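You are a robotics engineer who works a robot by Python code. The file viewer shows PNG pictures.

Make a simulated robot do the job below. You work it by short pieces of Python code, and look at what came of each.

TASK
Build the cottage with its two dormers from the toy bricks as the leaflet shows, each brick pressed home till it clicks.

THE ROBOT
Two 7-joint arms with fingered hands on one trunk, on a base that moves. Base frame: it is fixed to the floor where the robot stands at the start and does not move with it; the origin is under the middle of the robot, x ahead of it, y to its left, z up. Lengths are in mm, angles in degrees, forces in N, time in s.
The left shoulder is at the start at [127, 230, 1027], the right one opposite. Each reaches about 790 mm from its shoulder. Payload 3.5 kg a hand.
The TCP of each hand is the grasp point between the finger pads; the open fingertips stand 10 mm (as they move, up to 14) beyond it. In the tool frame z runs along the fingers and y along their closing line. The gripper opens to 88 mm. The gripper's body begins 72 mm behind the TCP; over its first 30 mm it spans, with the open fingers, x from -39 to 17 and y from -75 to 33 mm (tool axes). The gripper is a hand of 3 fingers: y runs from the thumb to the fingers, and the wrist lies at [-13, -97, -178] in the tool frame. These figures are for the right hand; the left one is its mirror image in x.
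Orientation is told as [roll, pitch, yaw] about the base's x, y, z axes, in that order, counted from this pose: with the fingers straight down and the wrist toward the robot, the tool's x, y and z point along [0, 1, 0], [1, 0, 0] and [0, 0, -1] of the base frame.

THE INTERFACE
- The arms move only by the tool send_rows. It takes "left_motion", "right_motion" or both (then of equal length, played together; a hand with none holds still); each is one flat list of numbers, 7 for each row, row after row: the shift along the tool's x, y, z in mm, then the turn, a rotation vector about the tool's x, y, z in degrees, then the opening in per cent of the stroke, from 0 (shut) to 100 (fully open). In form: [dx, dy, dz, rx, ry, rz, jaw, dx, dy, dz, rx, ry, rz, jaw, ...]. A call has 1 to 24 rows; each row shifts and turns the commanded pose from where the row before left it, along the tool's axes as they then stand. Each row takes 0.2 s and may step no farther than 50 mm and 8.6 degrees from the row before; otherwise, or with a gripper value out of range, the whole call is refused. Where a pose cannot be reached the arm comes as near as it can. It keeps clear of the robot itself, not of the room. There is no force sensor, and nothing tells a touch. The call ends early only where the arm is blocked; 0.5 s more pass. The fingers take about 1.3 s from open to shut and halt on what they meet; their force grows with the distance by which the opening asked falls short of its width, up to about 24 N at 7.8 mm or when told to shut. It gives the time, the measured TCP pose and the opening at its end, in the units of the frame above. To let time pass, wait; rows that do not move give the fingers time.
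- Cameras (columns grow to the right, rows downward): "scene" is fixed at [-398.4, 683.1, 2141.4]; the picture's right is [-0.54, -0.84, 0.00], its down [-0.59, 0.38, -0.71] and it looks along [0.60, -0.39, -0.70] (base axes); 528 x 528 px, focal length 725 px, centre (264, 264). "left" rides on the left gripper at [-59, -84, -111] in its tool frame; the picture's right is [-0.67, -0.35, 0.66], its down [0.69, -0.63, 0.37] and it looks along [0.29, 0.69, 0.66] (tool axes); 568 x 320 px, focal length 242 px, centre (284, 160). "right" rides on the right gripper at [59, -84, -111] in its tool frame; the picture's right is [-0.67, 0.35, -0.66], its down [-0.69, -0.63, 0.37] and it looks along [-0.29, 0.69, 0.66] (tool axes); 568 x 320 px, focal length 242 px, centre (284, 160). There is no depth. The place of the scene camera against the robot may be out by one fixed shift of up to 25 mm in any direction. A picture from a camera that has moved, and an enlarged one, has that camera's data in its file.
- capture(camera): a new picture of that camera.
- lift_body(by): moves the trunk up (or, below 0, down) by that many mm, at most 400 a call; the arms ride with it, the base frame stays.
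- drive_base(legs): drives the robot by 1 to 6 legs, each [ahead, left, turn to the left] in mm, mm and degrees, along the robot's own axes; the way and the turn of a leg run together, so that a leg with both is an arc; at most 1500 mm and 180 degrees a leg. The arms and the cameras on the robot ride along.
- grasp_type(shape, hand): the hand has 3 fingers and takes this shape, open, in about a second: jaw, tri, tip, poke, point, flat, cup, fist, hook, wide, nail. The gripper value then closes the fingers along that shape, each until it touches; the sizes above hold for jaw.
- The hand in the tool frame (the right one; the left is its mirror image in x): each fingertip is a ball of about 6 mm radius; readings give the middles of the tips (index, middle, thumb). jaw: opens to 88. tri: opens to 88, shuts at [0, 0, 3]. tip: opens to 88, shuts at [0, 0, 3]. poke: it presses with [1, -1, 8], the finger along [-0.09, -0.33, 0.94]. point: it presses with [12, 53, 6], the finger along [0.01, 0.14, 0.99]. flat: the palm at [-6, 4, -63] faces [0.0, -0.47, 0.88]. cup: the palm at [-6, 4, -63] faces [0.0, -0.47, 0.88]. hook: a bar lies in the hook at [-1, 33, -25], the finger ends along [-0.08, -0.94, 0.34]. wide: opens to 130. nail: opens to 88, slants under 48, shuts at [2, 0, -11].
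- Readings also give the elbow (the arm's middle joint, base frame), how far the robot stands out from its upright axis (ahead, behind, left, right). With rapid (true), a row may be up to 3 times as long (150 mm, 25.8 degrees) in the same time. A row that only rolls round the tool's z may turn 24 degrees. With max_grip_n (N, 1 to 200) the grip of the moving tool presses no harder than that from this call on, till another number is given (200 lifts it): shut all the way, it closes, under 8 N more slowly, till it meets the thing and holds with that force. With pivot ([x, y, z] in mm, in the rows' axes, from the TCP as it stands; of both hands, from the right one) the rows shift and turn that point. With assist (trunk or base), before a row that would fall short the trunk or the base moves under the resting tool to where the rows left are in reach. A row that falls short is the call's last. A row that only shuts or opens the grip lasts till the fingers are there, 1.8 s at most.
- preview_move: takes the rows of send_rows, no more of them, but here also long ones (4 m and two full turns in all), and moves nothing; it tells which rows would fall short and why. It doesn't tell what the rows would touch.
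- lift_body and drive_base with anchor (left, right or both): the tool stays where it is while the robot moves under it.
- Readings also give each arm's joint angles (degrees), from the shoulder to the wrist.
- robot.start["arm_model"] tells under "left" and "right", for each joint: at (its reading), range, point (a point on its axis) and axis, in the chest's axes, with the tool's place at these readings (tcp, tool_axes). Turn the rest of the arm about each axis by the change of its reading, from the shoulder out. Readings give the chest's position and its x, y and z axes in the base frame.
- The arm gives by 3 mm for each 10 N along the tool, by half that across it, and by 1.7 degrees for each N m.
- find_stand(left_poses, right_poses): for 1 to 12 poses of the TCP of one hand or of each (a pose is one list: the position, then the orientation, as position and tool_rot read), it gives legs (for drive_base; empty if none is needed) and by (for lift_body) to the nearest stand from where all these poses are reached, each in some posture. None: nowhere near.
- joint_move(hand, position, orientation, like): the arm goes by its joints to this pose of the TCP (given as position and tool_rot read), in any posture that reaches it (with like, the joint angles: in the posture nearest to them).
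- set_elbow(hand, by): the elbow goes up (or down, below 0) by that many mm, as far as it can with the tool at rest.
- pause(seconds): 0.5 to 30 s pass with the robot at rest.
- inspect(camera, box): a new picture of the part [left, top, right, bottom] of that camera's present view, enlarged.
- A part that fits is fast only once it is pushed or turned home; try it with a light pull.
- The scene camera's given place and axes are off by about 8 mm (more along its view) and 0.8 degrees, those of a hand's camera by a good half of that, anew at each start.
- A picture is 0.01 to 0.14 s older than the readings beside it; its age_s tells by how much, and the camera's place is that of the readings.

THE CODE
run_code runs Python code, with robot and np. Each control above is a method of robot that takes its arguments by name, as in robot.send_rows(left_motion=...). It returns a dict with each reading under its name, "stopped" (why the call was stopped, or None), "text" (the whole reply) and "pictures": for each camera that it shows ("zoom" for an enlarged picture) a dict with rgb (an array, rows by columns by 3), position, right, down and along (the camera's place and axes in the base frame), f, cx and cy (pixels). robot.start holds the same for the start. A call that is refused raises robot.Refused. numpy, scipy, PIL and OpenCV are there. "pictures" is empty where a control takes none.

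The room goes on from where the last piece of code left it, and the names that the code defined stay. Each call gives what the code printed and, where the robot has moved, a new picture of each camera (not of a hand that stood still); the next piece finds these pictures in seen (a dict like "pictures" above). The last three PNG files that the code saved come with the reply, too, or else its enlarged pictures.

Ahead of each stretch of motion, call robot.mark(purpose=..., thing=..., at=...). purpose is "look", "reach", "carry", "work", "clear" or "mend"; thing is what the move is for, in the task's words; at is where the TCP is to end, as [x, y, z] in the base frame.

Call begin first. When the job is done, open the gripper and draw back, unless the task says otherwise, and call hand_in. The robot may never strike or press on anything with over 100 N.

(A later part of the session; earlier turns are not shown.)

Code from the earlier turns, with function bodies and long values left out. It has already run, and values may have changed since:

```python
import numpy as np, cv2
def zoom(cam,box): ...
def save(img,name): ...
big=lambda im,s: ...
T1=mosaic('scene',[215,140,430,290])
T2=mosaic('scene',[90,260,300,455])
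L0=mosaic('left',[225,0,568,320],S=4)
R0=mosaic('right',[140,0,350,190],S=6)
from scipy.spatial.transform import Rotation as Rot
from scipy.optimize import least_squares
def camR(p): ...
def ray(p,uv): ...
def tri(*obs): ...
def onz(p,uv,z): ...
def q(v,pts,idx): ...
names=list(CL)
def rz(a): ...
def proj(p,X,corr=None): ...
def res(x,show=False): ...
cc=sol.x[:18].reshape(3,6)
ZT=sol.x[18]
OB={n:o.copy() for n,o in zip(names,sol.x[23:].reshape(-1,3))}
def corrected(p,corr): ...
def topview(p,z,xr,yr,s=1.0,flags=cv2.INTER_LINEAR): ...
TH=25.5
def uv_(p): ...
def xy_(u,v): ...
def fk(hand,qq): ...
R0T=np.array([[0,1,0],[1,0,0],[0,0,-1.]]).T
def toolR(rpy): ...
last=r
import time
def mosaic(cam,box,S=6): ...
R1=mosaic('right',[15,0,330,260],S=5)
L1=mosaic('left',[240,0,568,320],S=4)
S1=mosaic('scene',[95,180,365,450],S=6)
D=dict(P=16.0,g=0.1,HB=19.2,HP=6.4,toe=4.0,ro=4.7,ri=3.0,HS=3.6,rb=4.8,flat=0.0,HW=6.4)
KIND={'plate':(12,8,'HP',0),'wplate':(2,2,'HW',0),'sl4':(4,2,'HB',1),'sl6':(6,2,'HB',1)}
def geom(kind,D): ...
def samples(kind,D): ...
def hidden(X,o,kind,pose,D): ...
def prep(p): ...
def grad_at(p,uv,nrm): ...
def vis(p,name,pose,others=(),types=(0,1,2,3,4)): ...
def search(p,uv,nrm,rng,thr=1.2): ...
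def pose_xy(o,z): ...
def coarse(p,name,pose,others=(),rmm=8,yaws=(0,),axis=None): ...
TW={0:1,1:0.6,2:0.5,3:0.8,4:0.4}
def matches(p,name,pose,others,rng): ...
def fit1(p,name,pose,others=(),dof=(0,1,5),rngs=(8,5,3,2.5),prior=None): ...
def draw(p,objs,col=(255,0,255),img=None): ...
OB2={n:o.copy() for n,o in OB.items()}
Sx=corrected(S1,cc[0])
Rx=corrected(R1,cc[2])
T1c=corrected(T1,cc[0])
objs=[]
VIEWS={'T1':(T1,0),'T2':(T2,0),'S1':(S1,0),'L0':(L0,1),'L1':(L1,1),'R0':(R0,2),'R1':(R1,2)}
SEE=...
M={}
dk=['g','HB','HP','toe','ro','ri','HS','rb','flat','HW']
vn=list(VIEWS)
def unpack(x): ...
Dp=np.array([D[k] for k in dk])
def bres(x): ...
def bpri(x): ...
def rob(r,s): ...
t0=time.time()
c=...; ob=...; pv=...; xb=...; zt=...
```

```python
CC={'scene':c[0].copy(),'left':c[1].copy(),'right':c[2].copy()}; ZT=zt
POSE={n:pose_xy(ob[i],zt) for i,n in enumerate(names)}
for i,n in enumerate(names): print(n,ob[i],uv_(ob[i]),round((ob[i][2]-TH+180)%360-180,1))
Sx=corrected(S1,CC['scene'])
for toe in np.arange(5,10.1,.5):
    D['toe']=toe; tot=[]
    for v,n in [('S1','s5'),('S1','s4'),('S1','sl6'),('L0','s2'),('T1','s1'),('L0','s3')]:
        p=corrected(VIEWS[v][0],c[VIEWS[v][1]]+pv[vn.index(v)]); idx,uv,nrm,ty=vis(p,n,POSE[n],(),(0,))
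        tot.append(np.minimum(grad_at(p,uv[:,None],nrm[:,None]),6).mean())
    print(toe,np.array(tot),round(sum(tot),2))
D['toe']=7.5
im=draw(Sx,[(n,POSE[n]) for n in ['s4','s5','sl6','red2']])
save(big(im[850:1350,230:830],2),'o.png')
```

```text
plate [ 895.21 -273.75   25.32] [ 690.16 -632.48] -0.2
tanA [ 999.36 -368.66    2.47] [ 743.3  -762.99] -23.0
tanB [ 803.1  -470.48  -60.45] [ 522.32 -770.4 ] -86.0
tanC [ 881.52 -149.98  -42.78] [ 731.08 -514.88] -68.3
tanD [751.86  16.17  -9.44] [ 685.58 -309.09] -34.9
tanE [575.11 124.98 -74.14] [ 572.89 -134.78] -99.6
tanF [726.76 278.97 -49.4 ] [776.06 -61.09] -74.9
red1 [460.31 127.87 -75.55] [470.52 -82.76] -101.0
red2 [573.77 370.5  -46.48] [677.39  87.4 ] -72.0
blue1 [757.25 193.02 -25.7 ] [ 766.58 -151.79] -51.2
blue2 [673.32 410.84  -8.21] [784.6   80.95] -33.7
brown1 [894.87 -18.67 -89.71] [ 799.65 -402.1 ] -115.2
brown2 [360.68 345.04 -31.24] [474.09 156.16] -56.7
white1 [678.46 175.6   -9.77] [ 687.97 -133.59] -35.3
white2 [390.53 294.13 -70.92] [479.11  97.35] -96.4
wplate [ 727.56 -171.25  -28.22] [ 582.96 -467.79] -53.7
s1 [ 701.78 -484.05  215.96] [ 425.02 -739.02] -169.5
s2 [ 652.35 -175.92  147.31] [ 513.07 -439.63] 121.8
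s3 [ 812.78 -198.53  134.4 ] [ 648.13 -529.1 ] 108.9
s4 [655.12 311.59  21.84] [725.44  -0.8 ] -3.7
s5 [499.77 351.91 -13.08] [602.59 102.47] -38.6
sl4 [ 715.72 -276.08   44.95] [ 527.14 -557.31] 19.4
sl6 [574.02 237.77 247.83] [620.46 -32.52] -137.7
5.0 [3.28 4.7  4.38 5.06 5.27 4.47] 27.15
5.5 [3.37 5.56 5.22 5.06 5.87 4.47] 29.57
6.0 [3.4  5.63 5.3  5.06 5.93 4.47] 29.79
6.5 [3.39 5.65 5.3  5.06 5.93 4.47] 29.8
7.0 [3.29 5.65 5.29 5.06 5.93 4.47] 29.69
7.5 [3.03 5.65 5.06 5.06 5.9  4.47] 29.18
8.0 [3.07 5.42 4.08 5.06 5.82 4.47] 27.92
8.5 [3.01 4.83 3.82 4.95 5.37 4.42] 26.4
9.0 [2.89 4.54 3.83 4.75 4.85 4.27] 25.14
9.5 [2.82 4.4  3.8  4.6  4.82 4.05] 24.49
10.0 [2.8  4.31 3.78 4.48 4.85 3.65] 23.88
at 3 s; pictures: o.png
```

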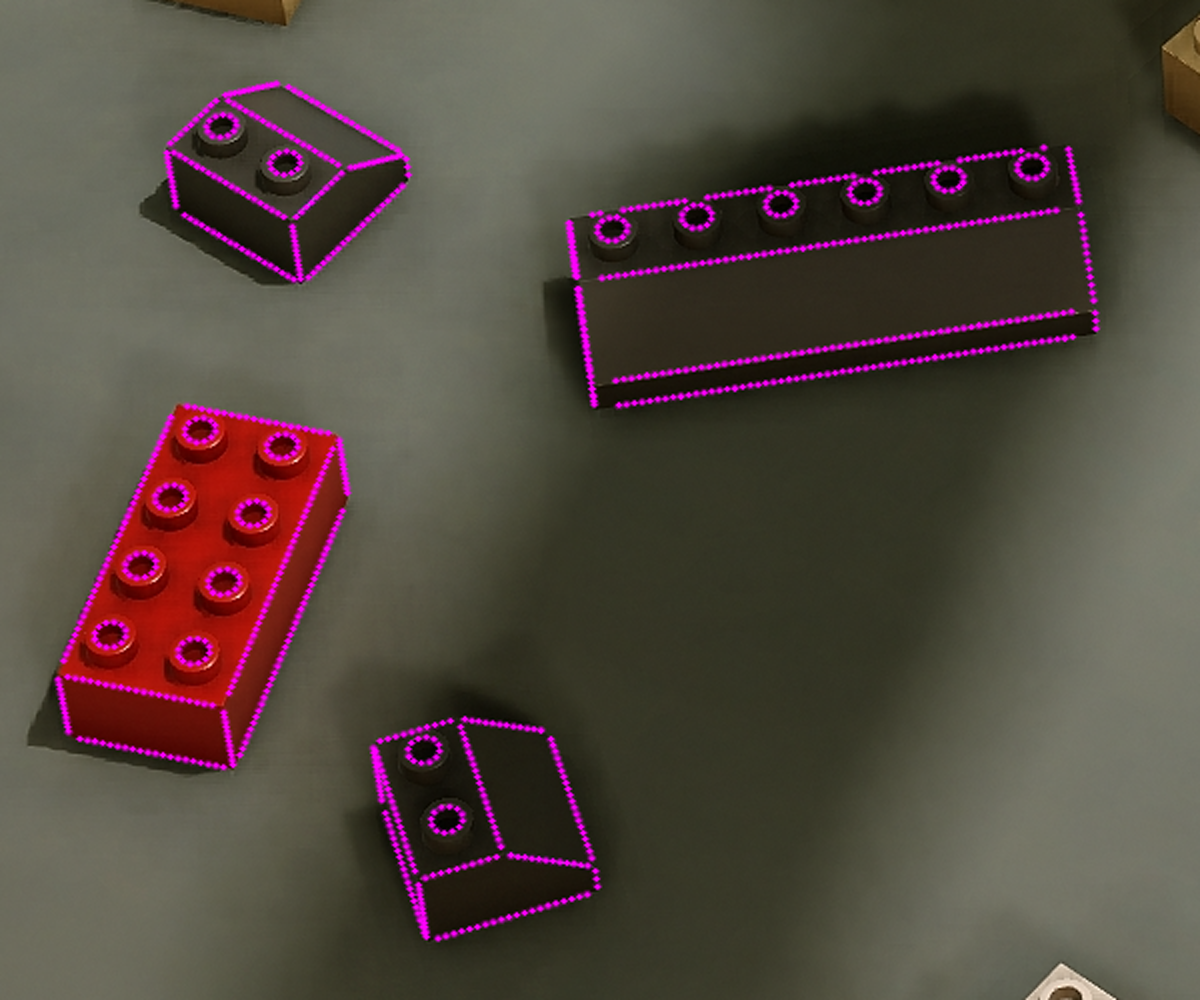

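```python
D['toe']=6.5
def meas(r,h): return np.array(r[h+'_position'],float),np.array(r[h+'_tool_rot'],float)
CMD={h:np.r_[meas(last,h)[0],0,0,25.15,100.] for h in('left','right')}   # x y z roll pitch yaw jaw
def curve(pts,rad=60):
    pts=[np.array(p,float) for p in pts]; out=[pts[0]]
    for i in range(1,len(pts)-1):
        a,b,c_=pts[i-1],pts[i],pts[i+1]; la=np.linalg.norm((b-a)[:3])+1e-6; lc=np.linalg.norm((c_-b)[:3])+1e-6
        p0=b+(a-b)*min(0.5,rad/la); p1=b+(c_-b)*min(0.5,rad/lc)
        for s in np.linspace(0,1,12): out.append((1-s)**2*p0+2*s*(1-s)*b+s*s*p1)
    out.append(pts[-1]); return np.array(out)
def cost(C,v,w):
    d=np.diff(C,axis=0); return np.r_[0,np.cumsum(np.maximum(np.maximum(np.linalg.norm(d[:,:3],axis=1)/v,np.linalg.norm(d[:,3:6],axis=1)/w),1e-6))]
def timed(C,n,v,w):
    s=cost(C,v,w); sp=np.ones(n)
    if n>=4: sp[0]=.5; sp[-1]=.35; sp[-2]=.75
    ss=np.cumsum(sp)/sp.sum()*s[-1]
    return np.stack([np.interp(ss,s,C[:,k]) for k in range(7)],1)
def torows(start,Q):
    rows=[];a=start
    for b in Q:
        Ra,Rb=toolR(a[3:6]),toolR(b[3:6]); rows+=list(Ra.T@(b[:3]-a[:3]))+list(np.degrees(Rot.from_matrix(Ra.T@Rb).as_rotvec()))+[float(np.clip(b[6],0,100))]; a=b
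    return [float(x) for x in rows]
def plan(v=46,w=8.2,rad=60,nmin=1,start=None,**paths):
    start=start or CMD
    Cs={h:curve([start[h]]+list(p),rad) for h,p in paths.items()}; n=nmin
    for C in Cs.values():
        t=cost(C,v,w)[-1]; k=int(np.ceil(t-1e-3)); n=max(n,int(np.ceil(t+1.4)) if k>=3 else k)
    if n==4 or n>4: pass
    return {h:timed(C,n,v,w) for h,C in Cs.items()}
def preview(Qs):
    st={h:CMD[h] for h in Qs}; n=len(next(iter(Qs.values())))
    k=np.unique(np.round(np.linspace(0,n-1,min(n,24))).astype(int))
    r=robot.preview_move(**{h+'_motion':torows(st[h],Q[k]) for h,Q in Qs.items()}); print(n,'rows:',r['text']); return r
LOG=[]
def status(r,hs):
    for h in hs:
        p,o=meas(r,h); do=(o-CMD[h][3:6]+180)%360-180
        print(f"{h} t={r['clock']} pos{p} rot{o} d{p-CMD[h][:3]} {do} w={r[h+'_gripper_width']} tips{r[h+'_fingertips']} elbow(uv){uv_(r[h+'_elbow']).round(0)} {r[h+'_elbow'][2]}")
    if r['stopped']: print('STOPPED',r['stopped'])
def run(Qs,quiet=False,**kw):
    global last
    n=len(next(iter(Qs.values()))); parts=np.array_split(np.arange(n),int(np.ceil(n/24)))
    for k in parts:
        r=robot.send_rows(**{h+'_motion':torows(CMD[h],np.array(Q)[k]) for h,Q in Qs.items()},**kw); last=r
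        for h,Q in Qs.items(): CMD[h]=np.array(Q[k[-1]],float)
        LOG.append(({h:CMD[h].copy() for h in CMD},{a:b for a,b in r.items() if a!='pictures'}))
        if r['stopped']: print(r['text']); raise RuntimeError('stopped: '+str(r['stopped']))
    if not quiet: status(r,Qs)
    return r
def W(p,yaw,jaw,z=None,roll=0,pitch=0): return np.array([p[0],p[1],p[2] if z is None else z,roll,pitch,yaw,jaw],float)
def mark(purpose,thing,p): robot.mark(purpose=purpose,thing=thing,at=[round(float(a),1) for a in p[:3]])
def yaw_of(n,near,off=0,period=180):
    y=np.degrees(np.arctan2(POSE[n][0][1,0],POSE[n][0][0,0]))+off; return y+period*np.round((near-y)/period)
GZ=16
hR=W(POSE['red1'][1],yaw_of('red1',100),100,ZT+GZ+60); hL=W(POSE['tanF'][1],yaw_of('tanF',-40),100,ZT+GZ+60)
midR=W(xy_(480,-250),85,100,ZT+130)
Qs=plan(right=[midR,hR],left=[hL],rad=150)
_=preview(Qs)
```

```text
14 rows: every row is in reach
left fingertips at the last pose, as now bent (base frame): [[755.0, 239.0, 907.0], [766.0, 248.0, 906.0], [694.0, 318.0, 908.0]]
right fingertips at the last pose, as now bent (base frame): [[443.0, 175.0, 910.0], [456.0, 179.0, 909.0], [472.0, 80.0, 911.0]]
at 3 s; pictures: scene
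```

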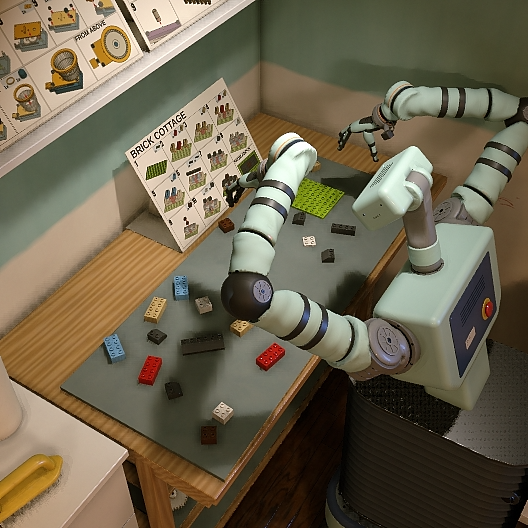

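```python
mark('reach','red 2x4 brick',hR)
r=run(Qs); print(r['text'])
def box_of(p,X,m=6):
    uv=proj(p,np.array(X)); return [uv[:,0].min()-m,uv[:,1].min()-m,uv[:,0].max()+m,uv[:,1].max()+m]
def corners(n,ps):
    a,prof,st=geom(KIND[n],D); b=prof[1][0]; h=D[KIND[n][2]]+D['HS']
    return np.array([(x,y,z) for x in(-a,a) for y in(-b,b) for z in(0,h)])@ps[0].T+ps[1]
def look(cam,objs,S=5,m=12,extra=None):
    p=corrected(robot.capture(camera=cam)['pictures'][cam],CC[cam])
    X=np.vstack([corners(n,ps) for n,ps in objs]+([extra] if extra is not None else []))
    raw=mosaic(cam,box_of(p,X,m),S); prep(raw); pc=corrected(raw,CC[cam]); pc['raw']=raw; return pc
def show(ps): return np.r_[ps[1],Rot.from_matrix(ps[0]).as_euler('xyz',degrees=True)]
pR=look('right',[('red1',POSE['red1'])]); pL=look('left',[('tanF',POSE['tanF'])])
for p,n in((pR,'red1'),(pL,'tanF')):
    ps,sc=coarse(p,n,POSE[n],rmm=6); ps,info=fit1(p,n,ps,dof=(0,1,2,5)); print(n,show(POSE[n]),show(ps),info); save(draw(p,[(n,ps)]),n+'.png')
```

```text
right t=7.7 pos[460.9 128.3 912.7] rot[  0.2   0.1 104.5] d[0.59 0.43 4.02] [0.2  0.1  0.05] w=87.8 tips[[5.2, 48.4, 2.4], [-9.2, 50.4, 2.9], [-0.2, -49.2, 1.3]] elbow(uv)[ 530. -454.] 1034.8
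left t=7.7 pos[725.6 279.1 907.8] rot[ -0.1   0.2 -49.4] d[-1.16  0.13 -0.88] [-0.1  0.2 -0. ] w=87.8 tips[[-5.3, 49.6, 2.0], [8.6, 50.2, 3.0], [0.4, -50.2, 0.6]] elbow(uv)[490. 108.] 1007.2
clock: 7.7
left_position: [725.6, 279.1, 907.8]
left_tool_rot: [-0.1, 0.2, -49.4]
left_gripper_width: 87.8
left_shape: jaw
left_fingertips: [[-5.3, 49.6, 2.0], [8.6, 50.2, 3.0], [0.4, -50.2, 0.6]]
left_joint angles: [90.9, 60.0, -43.9, 63.0, 138.8, -102.4, -18.9]
left_elbow: [395.7, 308.4, 1007.2]
right_position: [460.9, 128.3, 912.7]
right_tool_rot: [0.2, 0.1, 104.5]
right_gripper_width: 87.8
right_shape: jaw
right_fingertips: [[5.2, 48.4, 2.4], [-9.2, 50.4, 2.9], [-0.2, -49.2, 1.3]]
right_joint angles: [113.5, 13.5, -61.9, 99.7, 98.5, -82.1, 56.7]
right_elbow: [674.4, -181.8, 1034.8]
left joints allow a turn about the tool's z of: [30.0, -180.0]
right joints allow a turn about the tool's z of: [40.0, -80.0]
trunk travel left (down, up): [-100.0, 355.0]
robot x, y, heading: [228.7, -225.0, 25.1]
stands out: [704.0, 241.0, 481.0, 305.0]
chest position: [294.1, -192.1, 1008.9]
chest axes: [[0.8555, 0.4003, -0.3285], [-0.4244, 0.9055, -0.0016], [0.2968, 0.1407, 0.9445]]
red1 [460.31 127.87 832.68   0.     0.   -75.55] [459.59 127.02 832.02   0.     0.   -75.59] {'n': 451, 'inl': 412, 'med': 0.43}
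tanF [726.76 278.97 832.68   0.     0.   -49.4 ] [725.59 277.68 831.35   0.     0.   -49.38] {'n': 453, 'inl': 442, 'med': 0.33}
at 8 s; pictures: scene, right, left, red1.png, tanF.png
```

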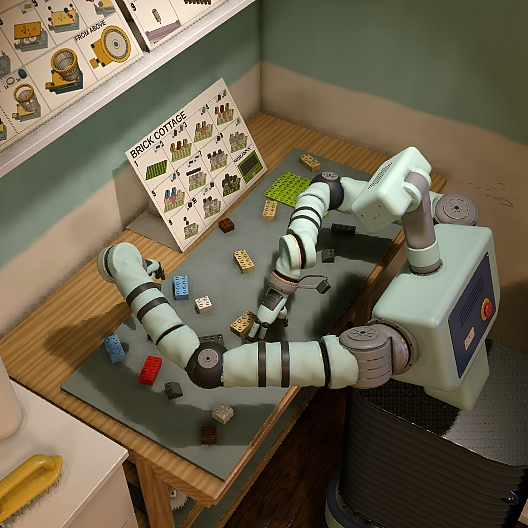

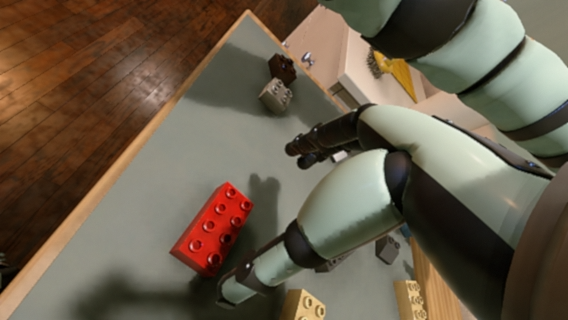

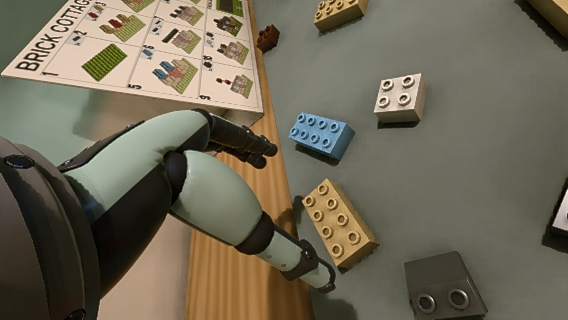

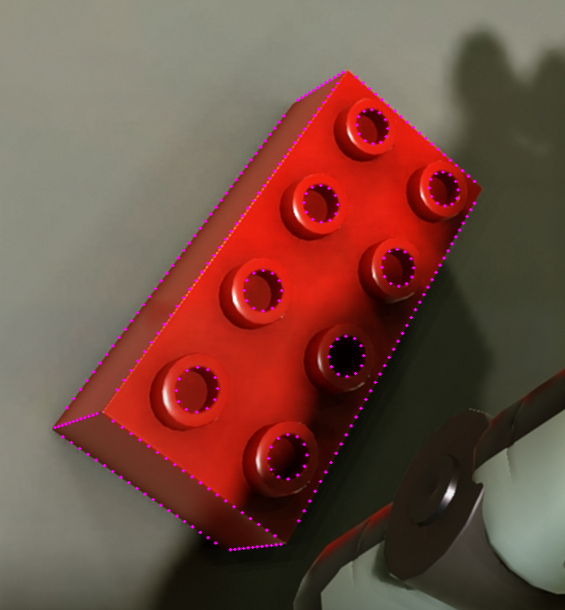

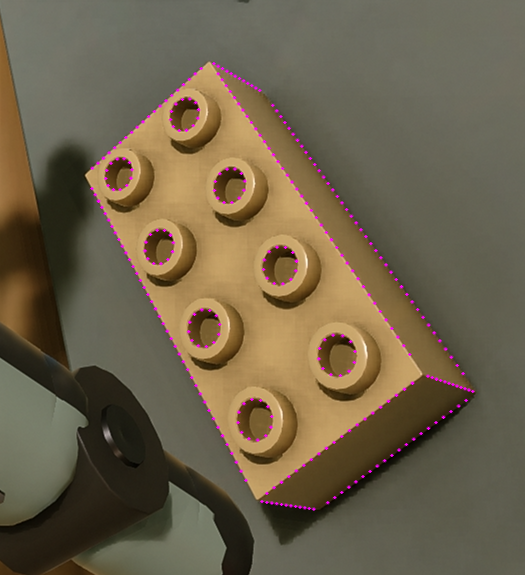

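```python
def to_cmd(h,w):
    # desired measured pose -> commanded pose, by the present offset (position only)
    p,o=meas(last,h); c=np.array(w,float); c[:3]+=CMD[h][:3]-p; return c
def jawrow(h,j,**kw):
    q_=CMD[h].copy(); q_[6]=j; return run({h:np.array([q_])},**kw)
def toolpose(r,h): p,o=meas(r,h); return (toolR(o),p)
def mul(a,b): return (a[0]@b[0],a[0]@b[1]+a[1])
def inv(a): return (a[0].T,-a[0].T@a[1])
ps,_=fit1(pR,'red1',coarse(pR,'red1',POSE['red1'],rmm=6)[0],dof=(0,1,2,5)); POSE['red1']=ps
psL,_=fit1(pL,'tanF',coarse(pL,'tanF',POSE['tanF'],rmm=6)[0],dof=(0,1,2,5)); POSE['tanF']=psL
CAL=[('right',pR['raw'],[('red1',ps)]),('left',pL['raw'],[('tanF',psL)])]
yw=yaw_of('red1',104); g=ps[1]+toolR([0,0,yw])@[1,0,0]+[0,0,GZ]
gR=to_cmd('right',W(g,yw,92))
mark('reach','red 2x4 brick',g)
run(plan(right=[gR],v=25))
r=jawrow('right',0)
```

```text
right t=9.0 pos[458.3 127.  846.1] rot[  0.2   0.1 104.5] d[0.27 0.66 2.09] [0.2  0.1  0.09] w=81.3 tips[[5.5, 42.4, 4.2], [-9.1, 46.8, 3.3], [0.2, -47.5, 2.6]] elbow(uv)[ 532. -457.] 993.5
right t=10.3 pos[459.9 126.9 846.2] rot[  0.2   0.  104.5] d[1.87 0.56 2.19] [0.2  0.   0.09] w=63.0 tips[[4.5, 46.9, 3.0], [-9.5, 34.4, 3.1], [0.8, -34.2, 2.2]] elbow(uv)[ 533. -459.] 991.6
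at 10 s; pictures: scene, right
```

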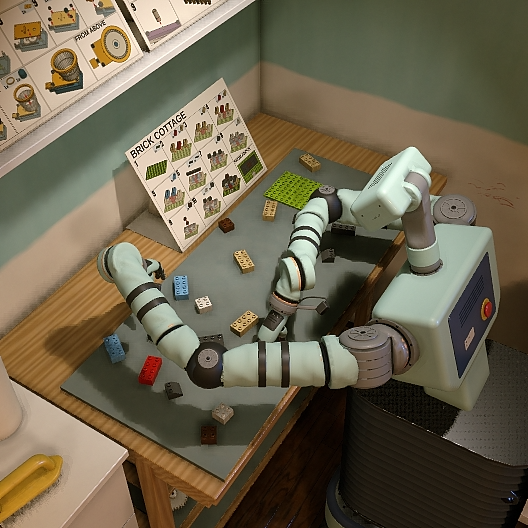

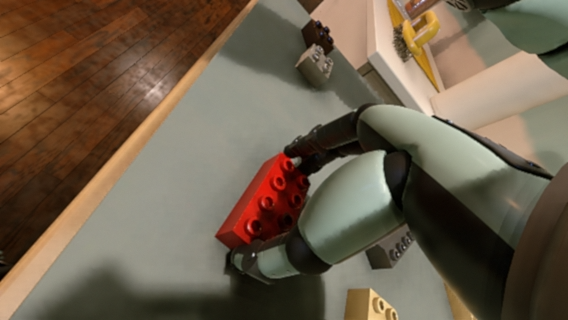

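```python
pG=look('right',[('red1',POSE['red1'])],S=6,m=35)
ps2,sc=coarse(pG,'red1',POSE['red1'],rmm=8,yaws=(-4,-2,0,2,4)); ps2,info=fit1(pG,'red1',ps2,dof=range(6)); print(show(ps2),info)
T=toolpose(last,'right'); print('in hand',show(mul(inv(T),ps2)))
im=draw(pG,[('red1',ps2)])
for tp in last['right_fingertips']:
    u=proj(pG,T[0]@tp+T[1]); cv2.circle(im,tuple(int(a) for a in u),5,(0,255,255),-1)
save(im,'o.png')
z=zoom('scene',[225,270,313,358]); save(big(z['rgb'],1.6),'z.png')
```

```text
[459.4  127.96 831.3    0.05   0.03 -77.31] {'n': 366, 'inl': 318, 'med': 0.44}
in hand [   0.17    1.15   14.9  -179.75   -0.03  -88.19]
at 10 s; pictures: o.png, z.png
```

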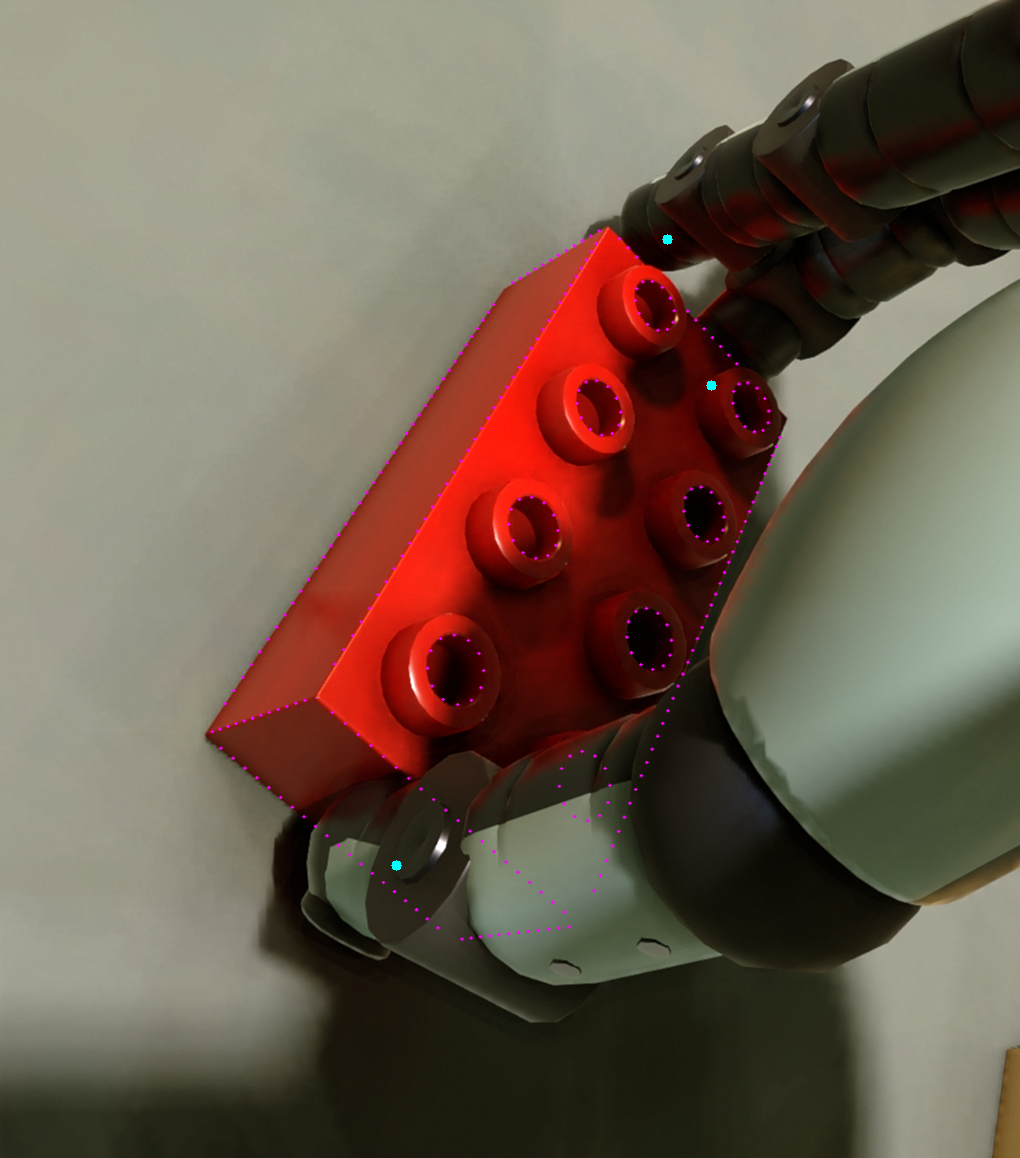

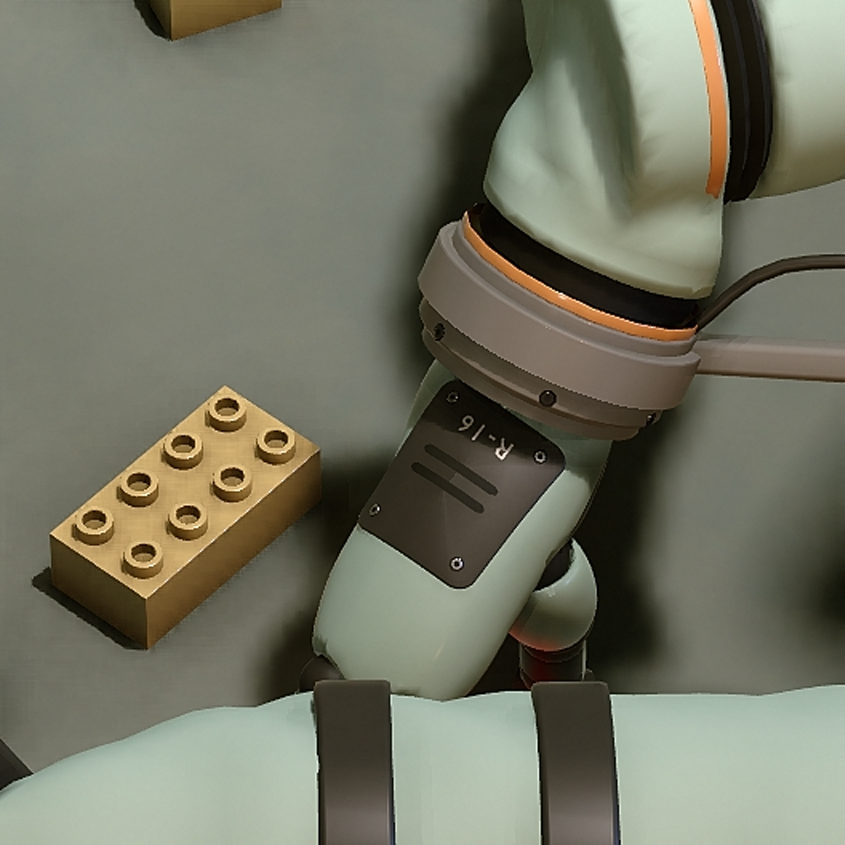

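```python
r=robot.pause(seconds=0.5); last=r; print(r['text'])
```

```text
clock: 10.8
left_position: [725.7, 279.0, 907.8]
left_tool_rot: [-0.2, 0.2, -49.4]
left_gripper_width: 87.8
left_shape: jaw
left_fingertips: [[-5.3, 49.6, 2.0], [8.6, 50.2, 3.0], [0.4, -50.2, 0.6]]
left_joint angles: [90.9, 60.0, -43.9, 63.0, 138.9, -102.4, -18.9]
left_elbow: [399.5, 307.1, 1011.0]
right_position: [460.1, 127.0, 846.5]
right_tool_rot: [0.2, 0.0, 104.5]
right_gripper_width: 56.4
right_shape: jaw
right_fingertips: [[6.2, 38.7, 5.1], [-10.3, 35.9, 2.7], [1.1, -27.9, 1.7]]
right_joint angles: [106.3, 11.9, -67.3, 101.7, 88.4, -78.1, 56.8]
right_elbow: [678.6, -185.0, 991.6]
trunk travel left (down, up): [-100.0, 355.0]
robot x, y, heading: [228.7, -225.0, 25.1]
stands out: [704.0, 241.0, 481.0, 305.0]
chest position: [294.2, -192.2, 1009.0]
chest axes: [[0.8555, 0.4003, -0.3284], [-0.4243, 0.9055, -0.0015], [0.2968, 0.1407, 0.9445]]
at 11 s; pictures: scene, right
```

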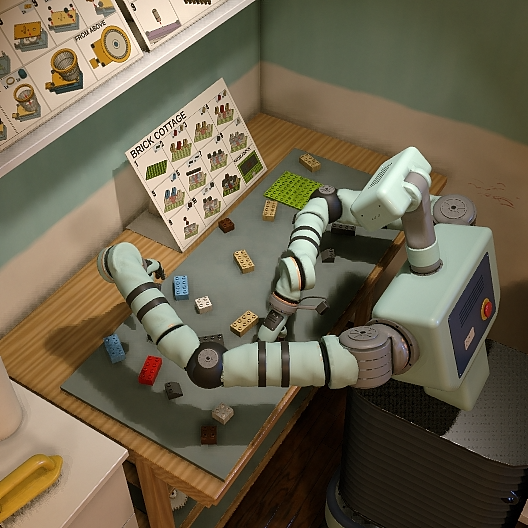

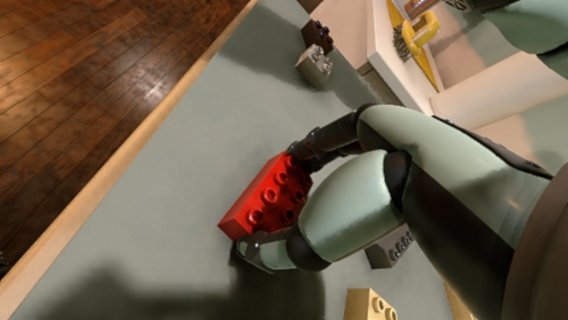

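```python
def gripview(h,n,ps,m=30,dof=range(6),rmm=8,yaws=(-6,-3,0,3,6),others=()):
    p=look(h,[(n,ps)],S=6,m=m)
    ps2,sc=coarse(p,n,ps,others,rmm=rmm,yaws=yaws); ps2,info=fit1(p,n,ps2,others,dof=dof,rngs=(14,10,8,5,3,2.5)); print(n,show(ps2),info)
    T=toolpose(last,h); print('in hand',show(mul(inv(T),ps2)))
    im=draw(p,[(n,ps2)])
    for tp in last[h+'_fingertips']:
        u=proj(p,T[0]@tp+T[1]); cv2.circle(im,tuple(int(a) for a in u),5,(0,255,255),-1)
    save(im,'o.png'); return p,ps2
pG,ps3=gripview('right','red1',ps2)
```

```text
red1 [458.46 132.06 831.59   0.18  -0.12 -81.38] {'n': 360, 'inl': 319, 'med': 0.46}
in hand [   0.26    5.31   14.91 -179.62    0.1   -84.12]
at 11 s; pictures: o.png
```

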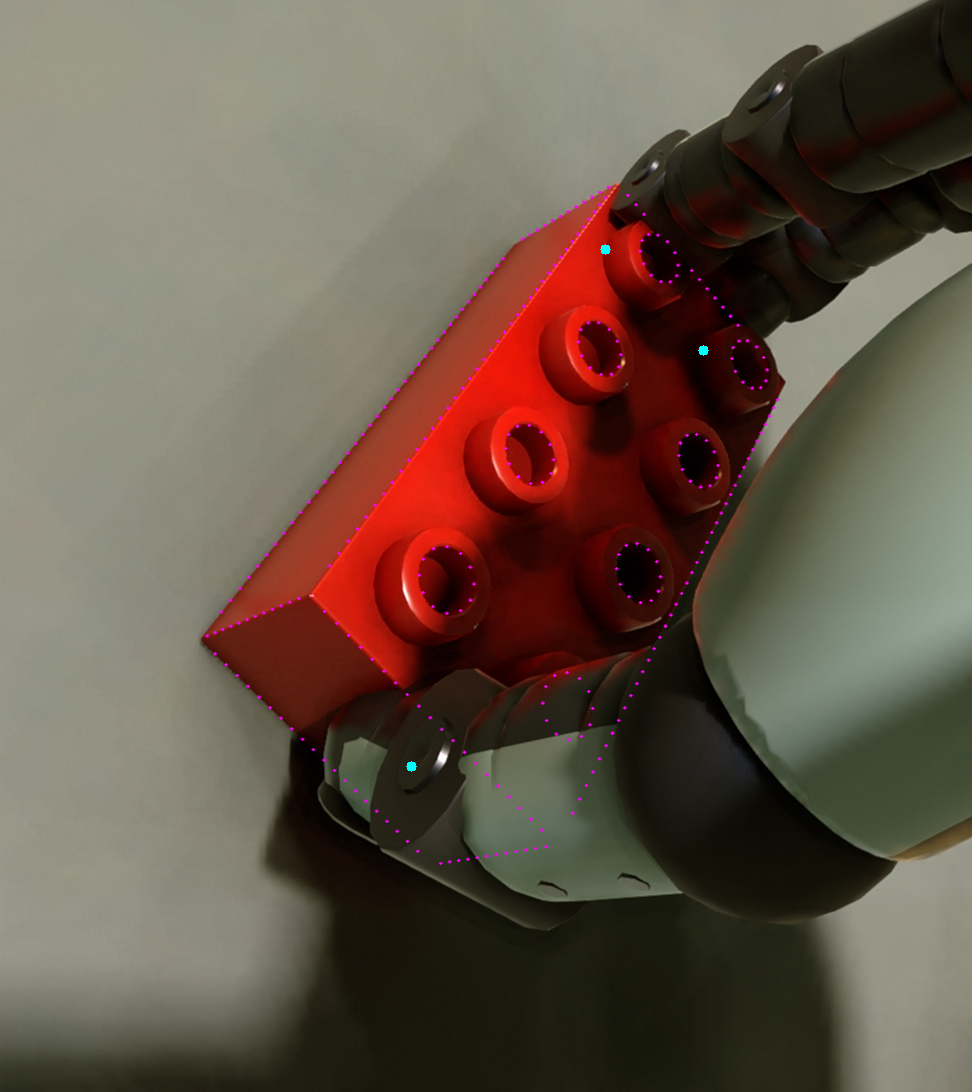

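```python
HELD={'right':('red1',mul(inv(toolpose(last,'right')),ps3))}
STEP=19.2
def slot(x,y,layer,yaw): return mul(POSE['plate'],(rz(yaw),np.array([x,y,D['HP']+STEP*layer])))
def tool_for(h,target,dz=0,jaw=0,level=False):
    T=mul(target,inv(HELD[h][1])); e=Rot.from_matrix(T[0]@R0T.T).as_euler('xyz',degrees=True)
    e[2]+=360*np.round((CMD[h][5]-e[2])/360)
    if level: e[:2]=0; T=(toolR(e),target[1]-toolR(e)@HELD[h][1][1])
    return np.r_[T[1]+[0,0,dz],e,jaw]
tg=slot(0,16,0,-90); hv=tool_for('right',tg,dz=18,level=True); print(hv)
a=CMD['right'].copy(); a[2]+=70; b=hv.copy(); b[2]=a[2]
Qs=plan(right=[a,b,hv],rad=45); _=preview(Qs)
```

```text
[ 891.35 -263.69  871.43    0.      0.    121.2     0.  ]
16 rows: every row is in reach
right fingertips at the last pose, as now bent (base frame): [[866.0, -234.0, 868.0], [880.0, -228.0, 870.0], [904.0, -288.0, 871.0]]
at 11 s; pictures: scene
```

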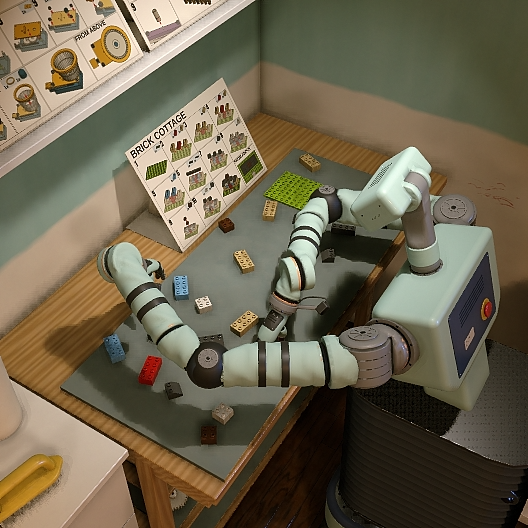

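```python
mark('carry','red 2x4 brick',hv)
r=run(Qs)
def addmask(p,h,r=None):
    r=r or last; T=toolpose(r,h); S=p['f']/241.5; m=np.zeros(p['rgb'].shape[:2],np.uint8)
    def b2(u,v):
        if h=='left': u=568-u-0; 
        return (int((u-284)*S+p['cx']),int((v-160)*S+p['cy']))
    tp=[tuple(int(a) for a in proj(p,T[0]@t+T[1])) for t in r[h+'_fingertips']]
    cv2.line(m,tp[2],b2(305,250),255,int(40*S)); cv2.line(m,b2(305,250),b2(345,200),255,int(56*S)); cv2.circle(m,b2(348,198),int(52*S),255,-1)
    cv2.fillPoly(m,[np.array([b2(*a) for a in[(335,110),(380,98),(568,150),(568,320),(440,320),(335,240)]])],255)
    for t in tp[:2]:
        t=np.array(t);e=np.array(b2(360,135)); cv2.line(m,tuple(int(a) for a in t+(e-t)*0.22),tuple(int(a) for a in e),255,int(22*S))
    p['mask']=m; return p
BUILT={'plate':(np.eye(3),np.zeros(3))}
def built(pp=None): return [(n,mul(pp or POSE['plate'],s)) for n,s in BUILT.items()]
def fitgroup(p,pose,others=(),dof=(0,1,2,3,4,5),rngs=(8,5,3,2.5),prior=(20,20,5,.3,.3,10),center=None,only=None):
    dof=list(dof); x=np.zeros(len(dof)); R0_,t0=pose; c0=t0 if center is None else center
    def mk(x):
        v=np.zeros(6); v[dof]=x; Rm=Rot.from_rotvec(np.radians(v[3:])).as_matrix(); return (Rm@R0_,Rm@(t0-c0)+c0+v[:3])
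    for rng in rngs:
        objs=built(mk(x)); PT=[];E=[];N=[];WW=[]
        for n,ps in objs:
            if only and n not in only: continue
            m=matches(p,n,ps,objs+list(others),rng)
            if m is None: continue
            idx,e,nrm,w=m; PT.append(samples(KIND[n],D)[0][idx]@BUILT[n][0].T+BUILT[n][1]);E.append(e);N.append(nrm);WW.append(w)
        PT,E,N,WW=map(np.concatenate,(PT,E,N,WW))
        def f(x):
            Rm,t=mk(x); return np.r_[rob(((proj(p,PT@Rm.T+t)-E)*N).sum(1)*WW,max(0.6,rng/5)),x/np.array(prior)[dof]]
        x=least_squares(f,x).x
    Rm,t=mk(x); r=((proj(p,PT@Rm.T+t)-E)*N).sum(1)
    return mk(x),dict(n=len(r),inl=int((np.abs(r)<1.2).sum()),med=round(float(np.median(np.abs(r))),2))
def coarsegroup(p,pose,others=(),rmm=5,yaws=(0,),center=None):
    c0=pose[1] if center is None else center; best=None; depth=(c0-p['position'])@np.array(p['along'])
    g=np.arange(-rmm,rmm+.01,max(0.4,rmm/14)); sh=np.stack(np.meshgrid(g,g,[0]),-1).reshape(-1,3)
    for dy in yaws:
        pp=(rz(dy)@pose[0],rz(dy)@(pose[1]-c0)+c0); objs=built(pp); X=[];N=[]
        for n,ps in objs:
            idx,uv,nrm,ty=vis(p,n,ps,objs+list(others),(0,1,3)); X.append(samples(KIND[n],D)[0][idx]@ps[0].T+ps[1]); N.append(nrm)
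        X=np.vstack(X);N=np.vstack(N)
        if len(X)>700: k=np.random.RandomState(0).choice(len(X),700,replace=False); X=X[k];N=N[k]
        m=grad_at(p,proj(p,X[:,None]+sh[None]),np.broadcast_to(N[:,None],(len(X),len(sh),2))); sc=np.minimum(m,6).mean(0); k=sc.argmax()
        if best is None or sc[k]>best[0]: best=(sc[k],(pp[0],pp[1]+sh[k]))
    return best[1]
def survey(h,tloc,S=4,m=30,rmm=4,yaws=(-1,0,1),pic=None,byaws=(-3,0,3),brmm=4,crop=True):
    n,inh=HELD[h]; T=toolpose(last,h); pb=mul(T,inh); tg=mul(POSE['plate'],tloc)
    p=pic or addmask(look(h,[(n,pb),(n,tg)],S=S,m=m),h)
    pb,sc=coarse(p,n,pb,rmm=brmm,yaws=byaws); pb,i1=fit1(p,n,pb,dof=range(6),rngs=(12,8,5,3,2.5))
    pp=coarsegroup(p,POSE['plate'],[(n,pb)],rmm=rmm,yaws=yaws,center=tg[1]); pp,i2=fitgroup(p,pp,[(n,pb)],center=tg[1])
    rel=mul(inv(mul(pp,tloc)),pb); HELD[h]=(n,mul(inv(T),pb))
    print('brick',i1,'in hand',show(HELD[h][1])); print('plate',show(pp),i2)
    print('brick vs slot (plate axes): shift',tloc[0]@rel[1],'turn',tloc[0]@np.degrees(Rot.from_matrix(rel[0]).as_rotvec()))
    save(draw(p,built(pp)+[(n,pb)]),'o.png'); return p,pb,pp
tloc=(rz(-90),np.array([0,16,D['HP']]))
p,pb,pp=survey('right',tloc,m=60)
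```

```text
right t=14.5 pos[ 890.7 -264.6  874.9] rot[  0.2  -0.2 121. ] d[-0.65 -0.91  3.47] [ 0.2 -0.2 -0.2] w=50.1 tips[[4.3, 36.5, 5.0], [-9.6, 35.2, 4.0], [0.4, -27.8, 2.9]] elbow(uv)[ 432. -768.] 986.4
brick {'n': 266, 'inl': 242, 'med': 0.38} in hand [  0.36   4.08  16.15 179.23   0.42 -86.4 ]
plate [ 894.76 -274.37  833.83   -0.1     0.     25.49] {'n': 1324, 'inl': 1223, 'med': 0.42}
brick vs slot (plate axes): shift [-0.28 -1.39 19.12] turn [-0.15  0.97  1.92]
at 14 s; pictures: scene, right, o.png
```

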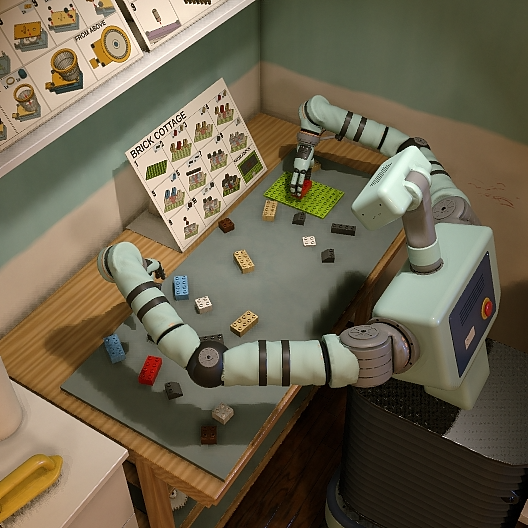

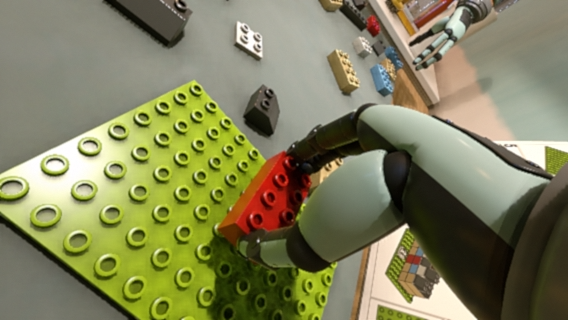

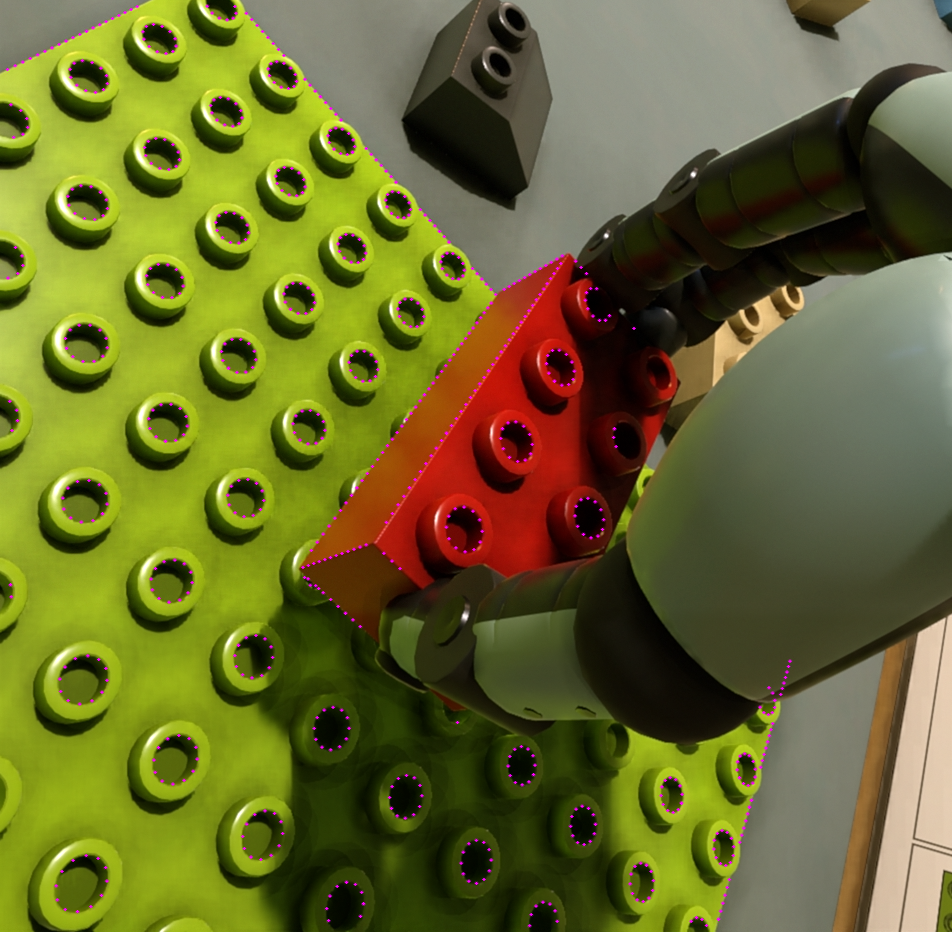

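```python
def cmdpose(h): return (toolR(CMD[h][3:6]),CMD[h][:3].copy())
def tovec(T,near,jaw):
    e=Rot.from_matrix(T[0]@R0T.T).as_euler('xyz',degrees=True); e[2]+=360*np.round((near-e[2])/360); return np.r_[T[1],e,jaw]
def aim(h,pb,pp,tloc,dz,off=(0,0),tilt=1.0):
    tg=mul(pp,(tloc[0],tloc[1]+[off[0],off[1],dz])); T=toolpose(last,h)
    rv=Rot.from_matrix(tg[0]@pb[0].T).as_rotvec(); rv[:2]*=tilt; Rm=Rot.from_rotvec(rv).as_matrix()
    Tn=(Rm@T[0],tg[1]+Rm@(T[1]-pb[1])); C=cmdpose(h)
    return tovec((Rm@C[0],C[1]+Tn[1]-T[1]),CMD[h][5],CMD[h][6])
POSE['plate']=pp; CAL.append(('right',p['raw'],[('plate',pp)]))
q1=aim('right',pb,pp,tloc,6.0); print(q1-CMD['right'])
mark('carry','red 2x4 brick',q1)
run(plan(right=[q1],nmin=2))
p,pb,pp=survey('right',tloc,m=45,rmm=2,yaws=(0,),byaws=(0,),brmm=2)
```

```text
[ -0.69   1.12 -13.12  -0.99  -0.07  -1.92   0.  ]
right t=16.0 pos[ 889.3 -261.7  860.5] rot[ -0.9  -0.1 119.2] d[-1.36  0.87  2.19] [ 0.09 -0.03 -0.08] w=50.0 tips[[5.0, 36.1, 5.9], [-10.2, 35.3, 3.5], [0.4, -27.8, 2.9]] elbow(uv)[ 427. -771.] 976.0
brick {'n': 264, 'inl': 241, 'med': 0.3} in hand [  1.26   3.29  16.32 179.13   0.67 -86.31]
plate [ 895.14 -274.46  832.88   -0.12   -0.11   25.36] {'n': 971, 'inl': 888, 'med': 0.45}
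brick vs slot (plate axes): shift [-1.02  1.26  5.49] turn [-0.39  0.08  0.14]
at 16 s; pictures: scene, right, o.png
```

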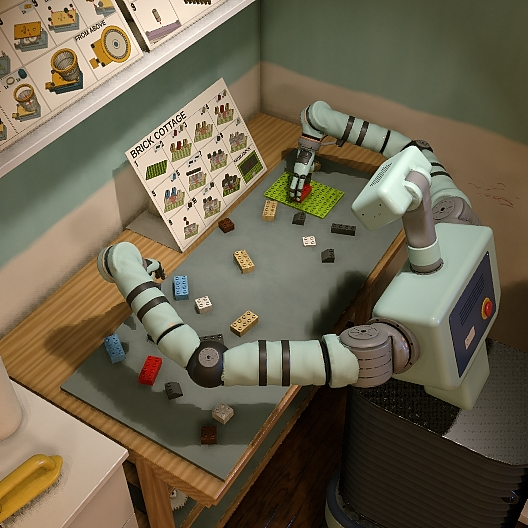

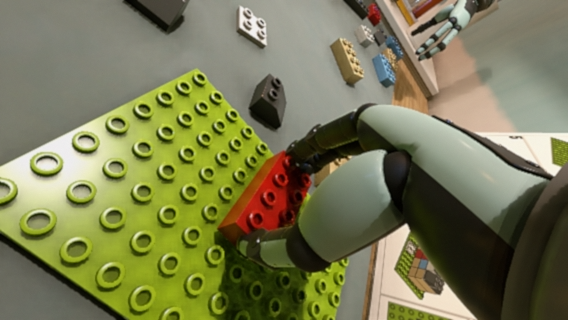

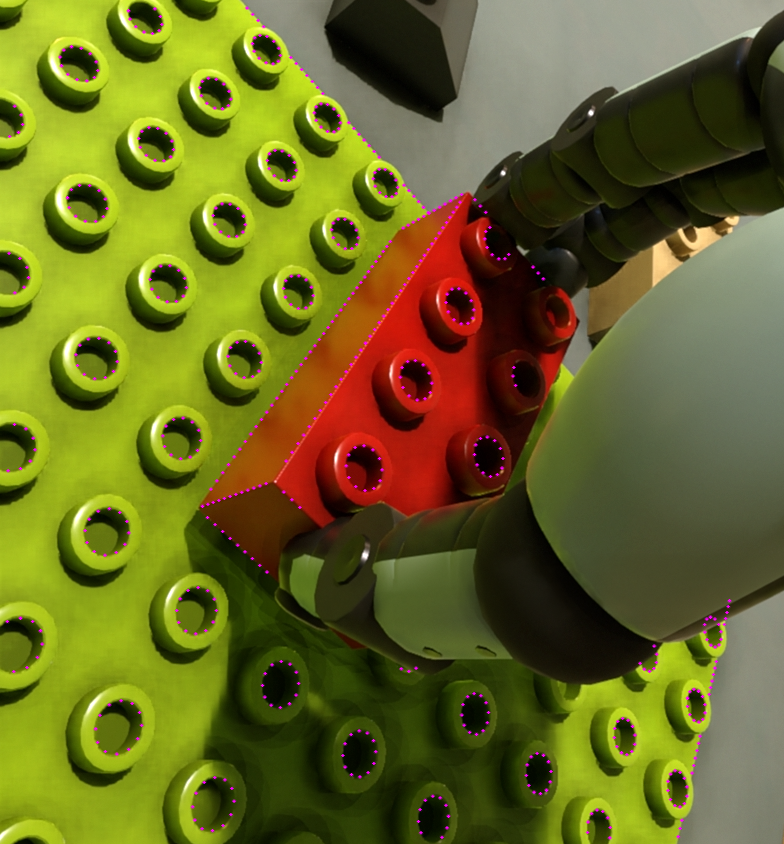

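```python
POSE['plate']=pp
q1=aim('right',pb,pp,tloc,5.2,tilt=0.5); q2=q1.copy(); q2[2]-=3; q3=q1.copy(); q3[2]-=7
mark('work','red 2x4 brick',q3)
run({'right':np.array([q1,q1,q2,q3])})
p,pb,pp=survey('right',tloc,m=45,rmm=2,yaws=(0,),byaws=(0,),brmm=4)
```

```text
right t=17.2 pos[ 890.1 -262.6  853.7] rot[ -0.9  -0.7 119.2] d[-2.03  0.73  2.68] [ 0.14 -0.44  0.05] w=48.9 tips[[4.7, 35.8, 4.6], [-10.2, 35.3, 3.5], [0.4, -27.8, 2.9]] elbow(uv)[ 425. -769.] 973.1
brick {'n': 231, 'inl': 210, 'med': 0.3} in hand [ -0.1    4.15  11.89 178.33   1.1  -86.09]
plate [ 895.01 -272.92  832.3    -0.07   -0.08   25.51] {'n': 952, 'inl': 876, 'med': 0.47}
brick vs slot (plate axes): shift [ 0.03 -0.28  3.74] turn [-0.27  0.9  -0.24]
at 17 s; pictures: scene, right, o.png
```

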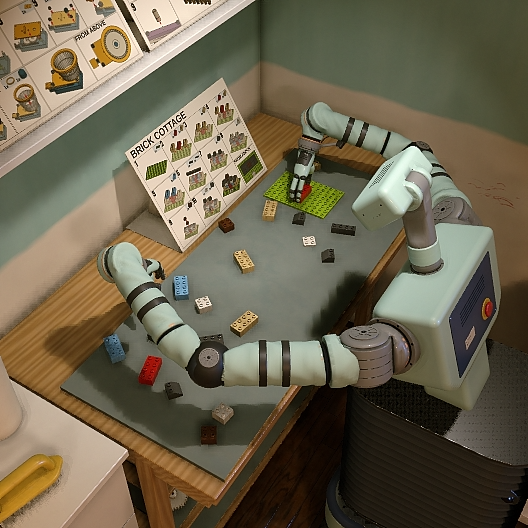

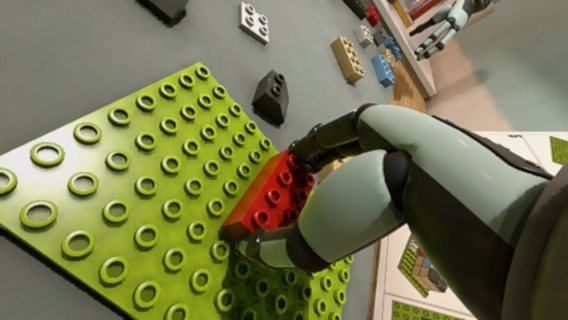

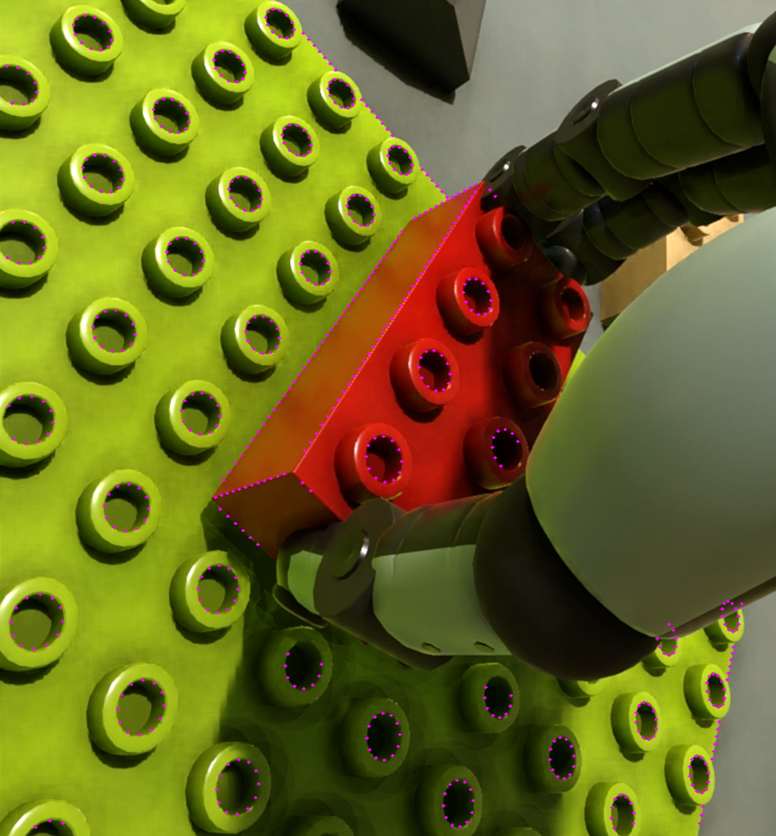

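```python
POSE['plate']=pp
h='right'; top=pb[1]+pb[0]@[0,0,D['HB']+D['HS']]; print('stud top',top)
o1=CMD[h].copy(); o1[6]=88
yw=CMD[h][5]
up=to_cmd(h,W(top+[0,0,9+6]+toolR([0,0,yw])@[1,0,0],yw,88)); 
sh=up.copy(); sh[6]=0
mark('work','red 2x4 brick',top+[0,0,5])
run({h:np.array([o1])})
run({h:np.array([(o1+up)/2,up,sh])})
r=last
```

```text
stud top [ 888.49 -258.45  864.75]
right t=18.5 pos[ 890.3 -263.   852.2] rot[ -1.   -0.6 119.1] d[-1.83  0.33  1.18] [ 0.04 -0.34 -0.05] w=79.3 tips[[5.0, 48.3, 2.1], [-9.3, 45.4, 4.4], [0.5, -45.4, 2.7]] elbow(uv)[ 424. -774.] 976.0
right t=24.8 pos[ 888.6 -259.9  878. ] rot[  0.1  -0.2 119.2] d[-1.05 -0.23  0.93] [ 0.1  -0.2   0.05] w=8.7 tips[[5.1, 36.2, 3.5], [-9.7, 1.2, 2.8], [1.5, 0.6, 2.5]] elbow(uv)[ 429. -767.] 987.7
at 25 s; pictures: scene, right
```

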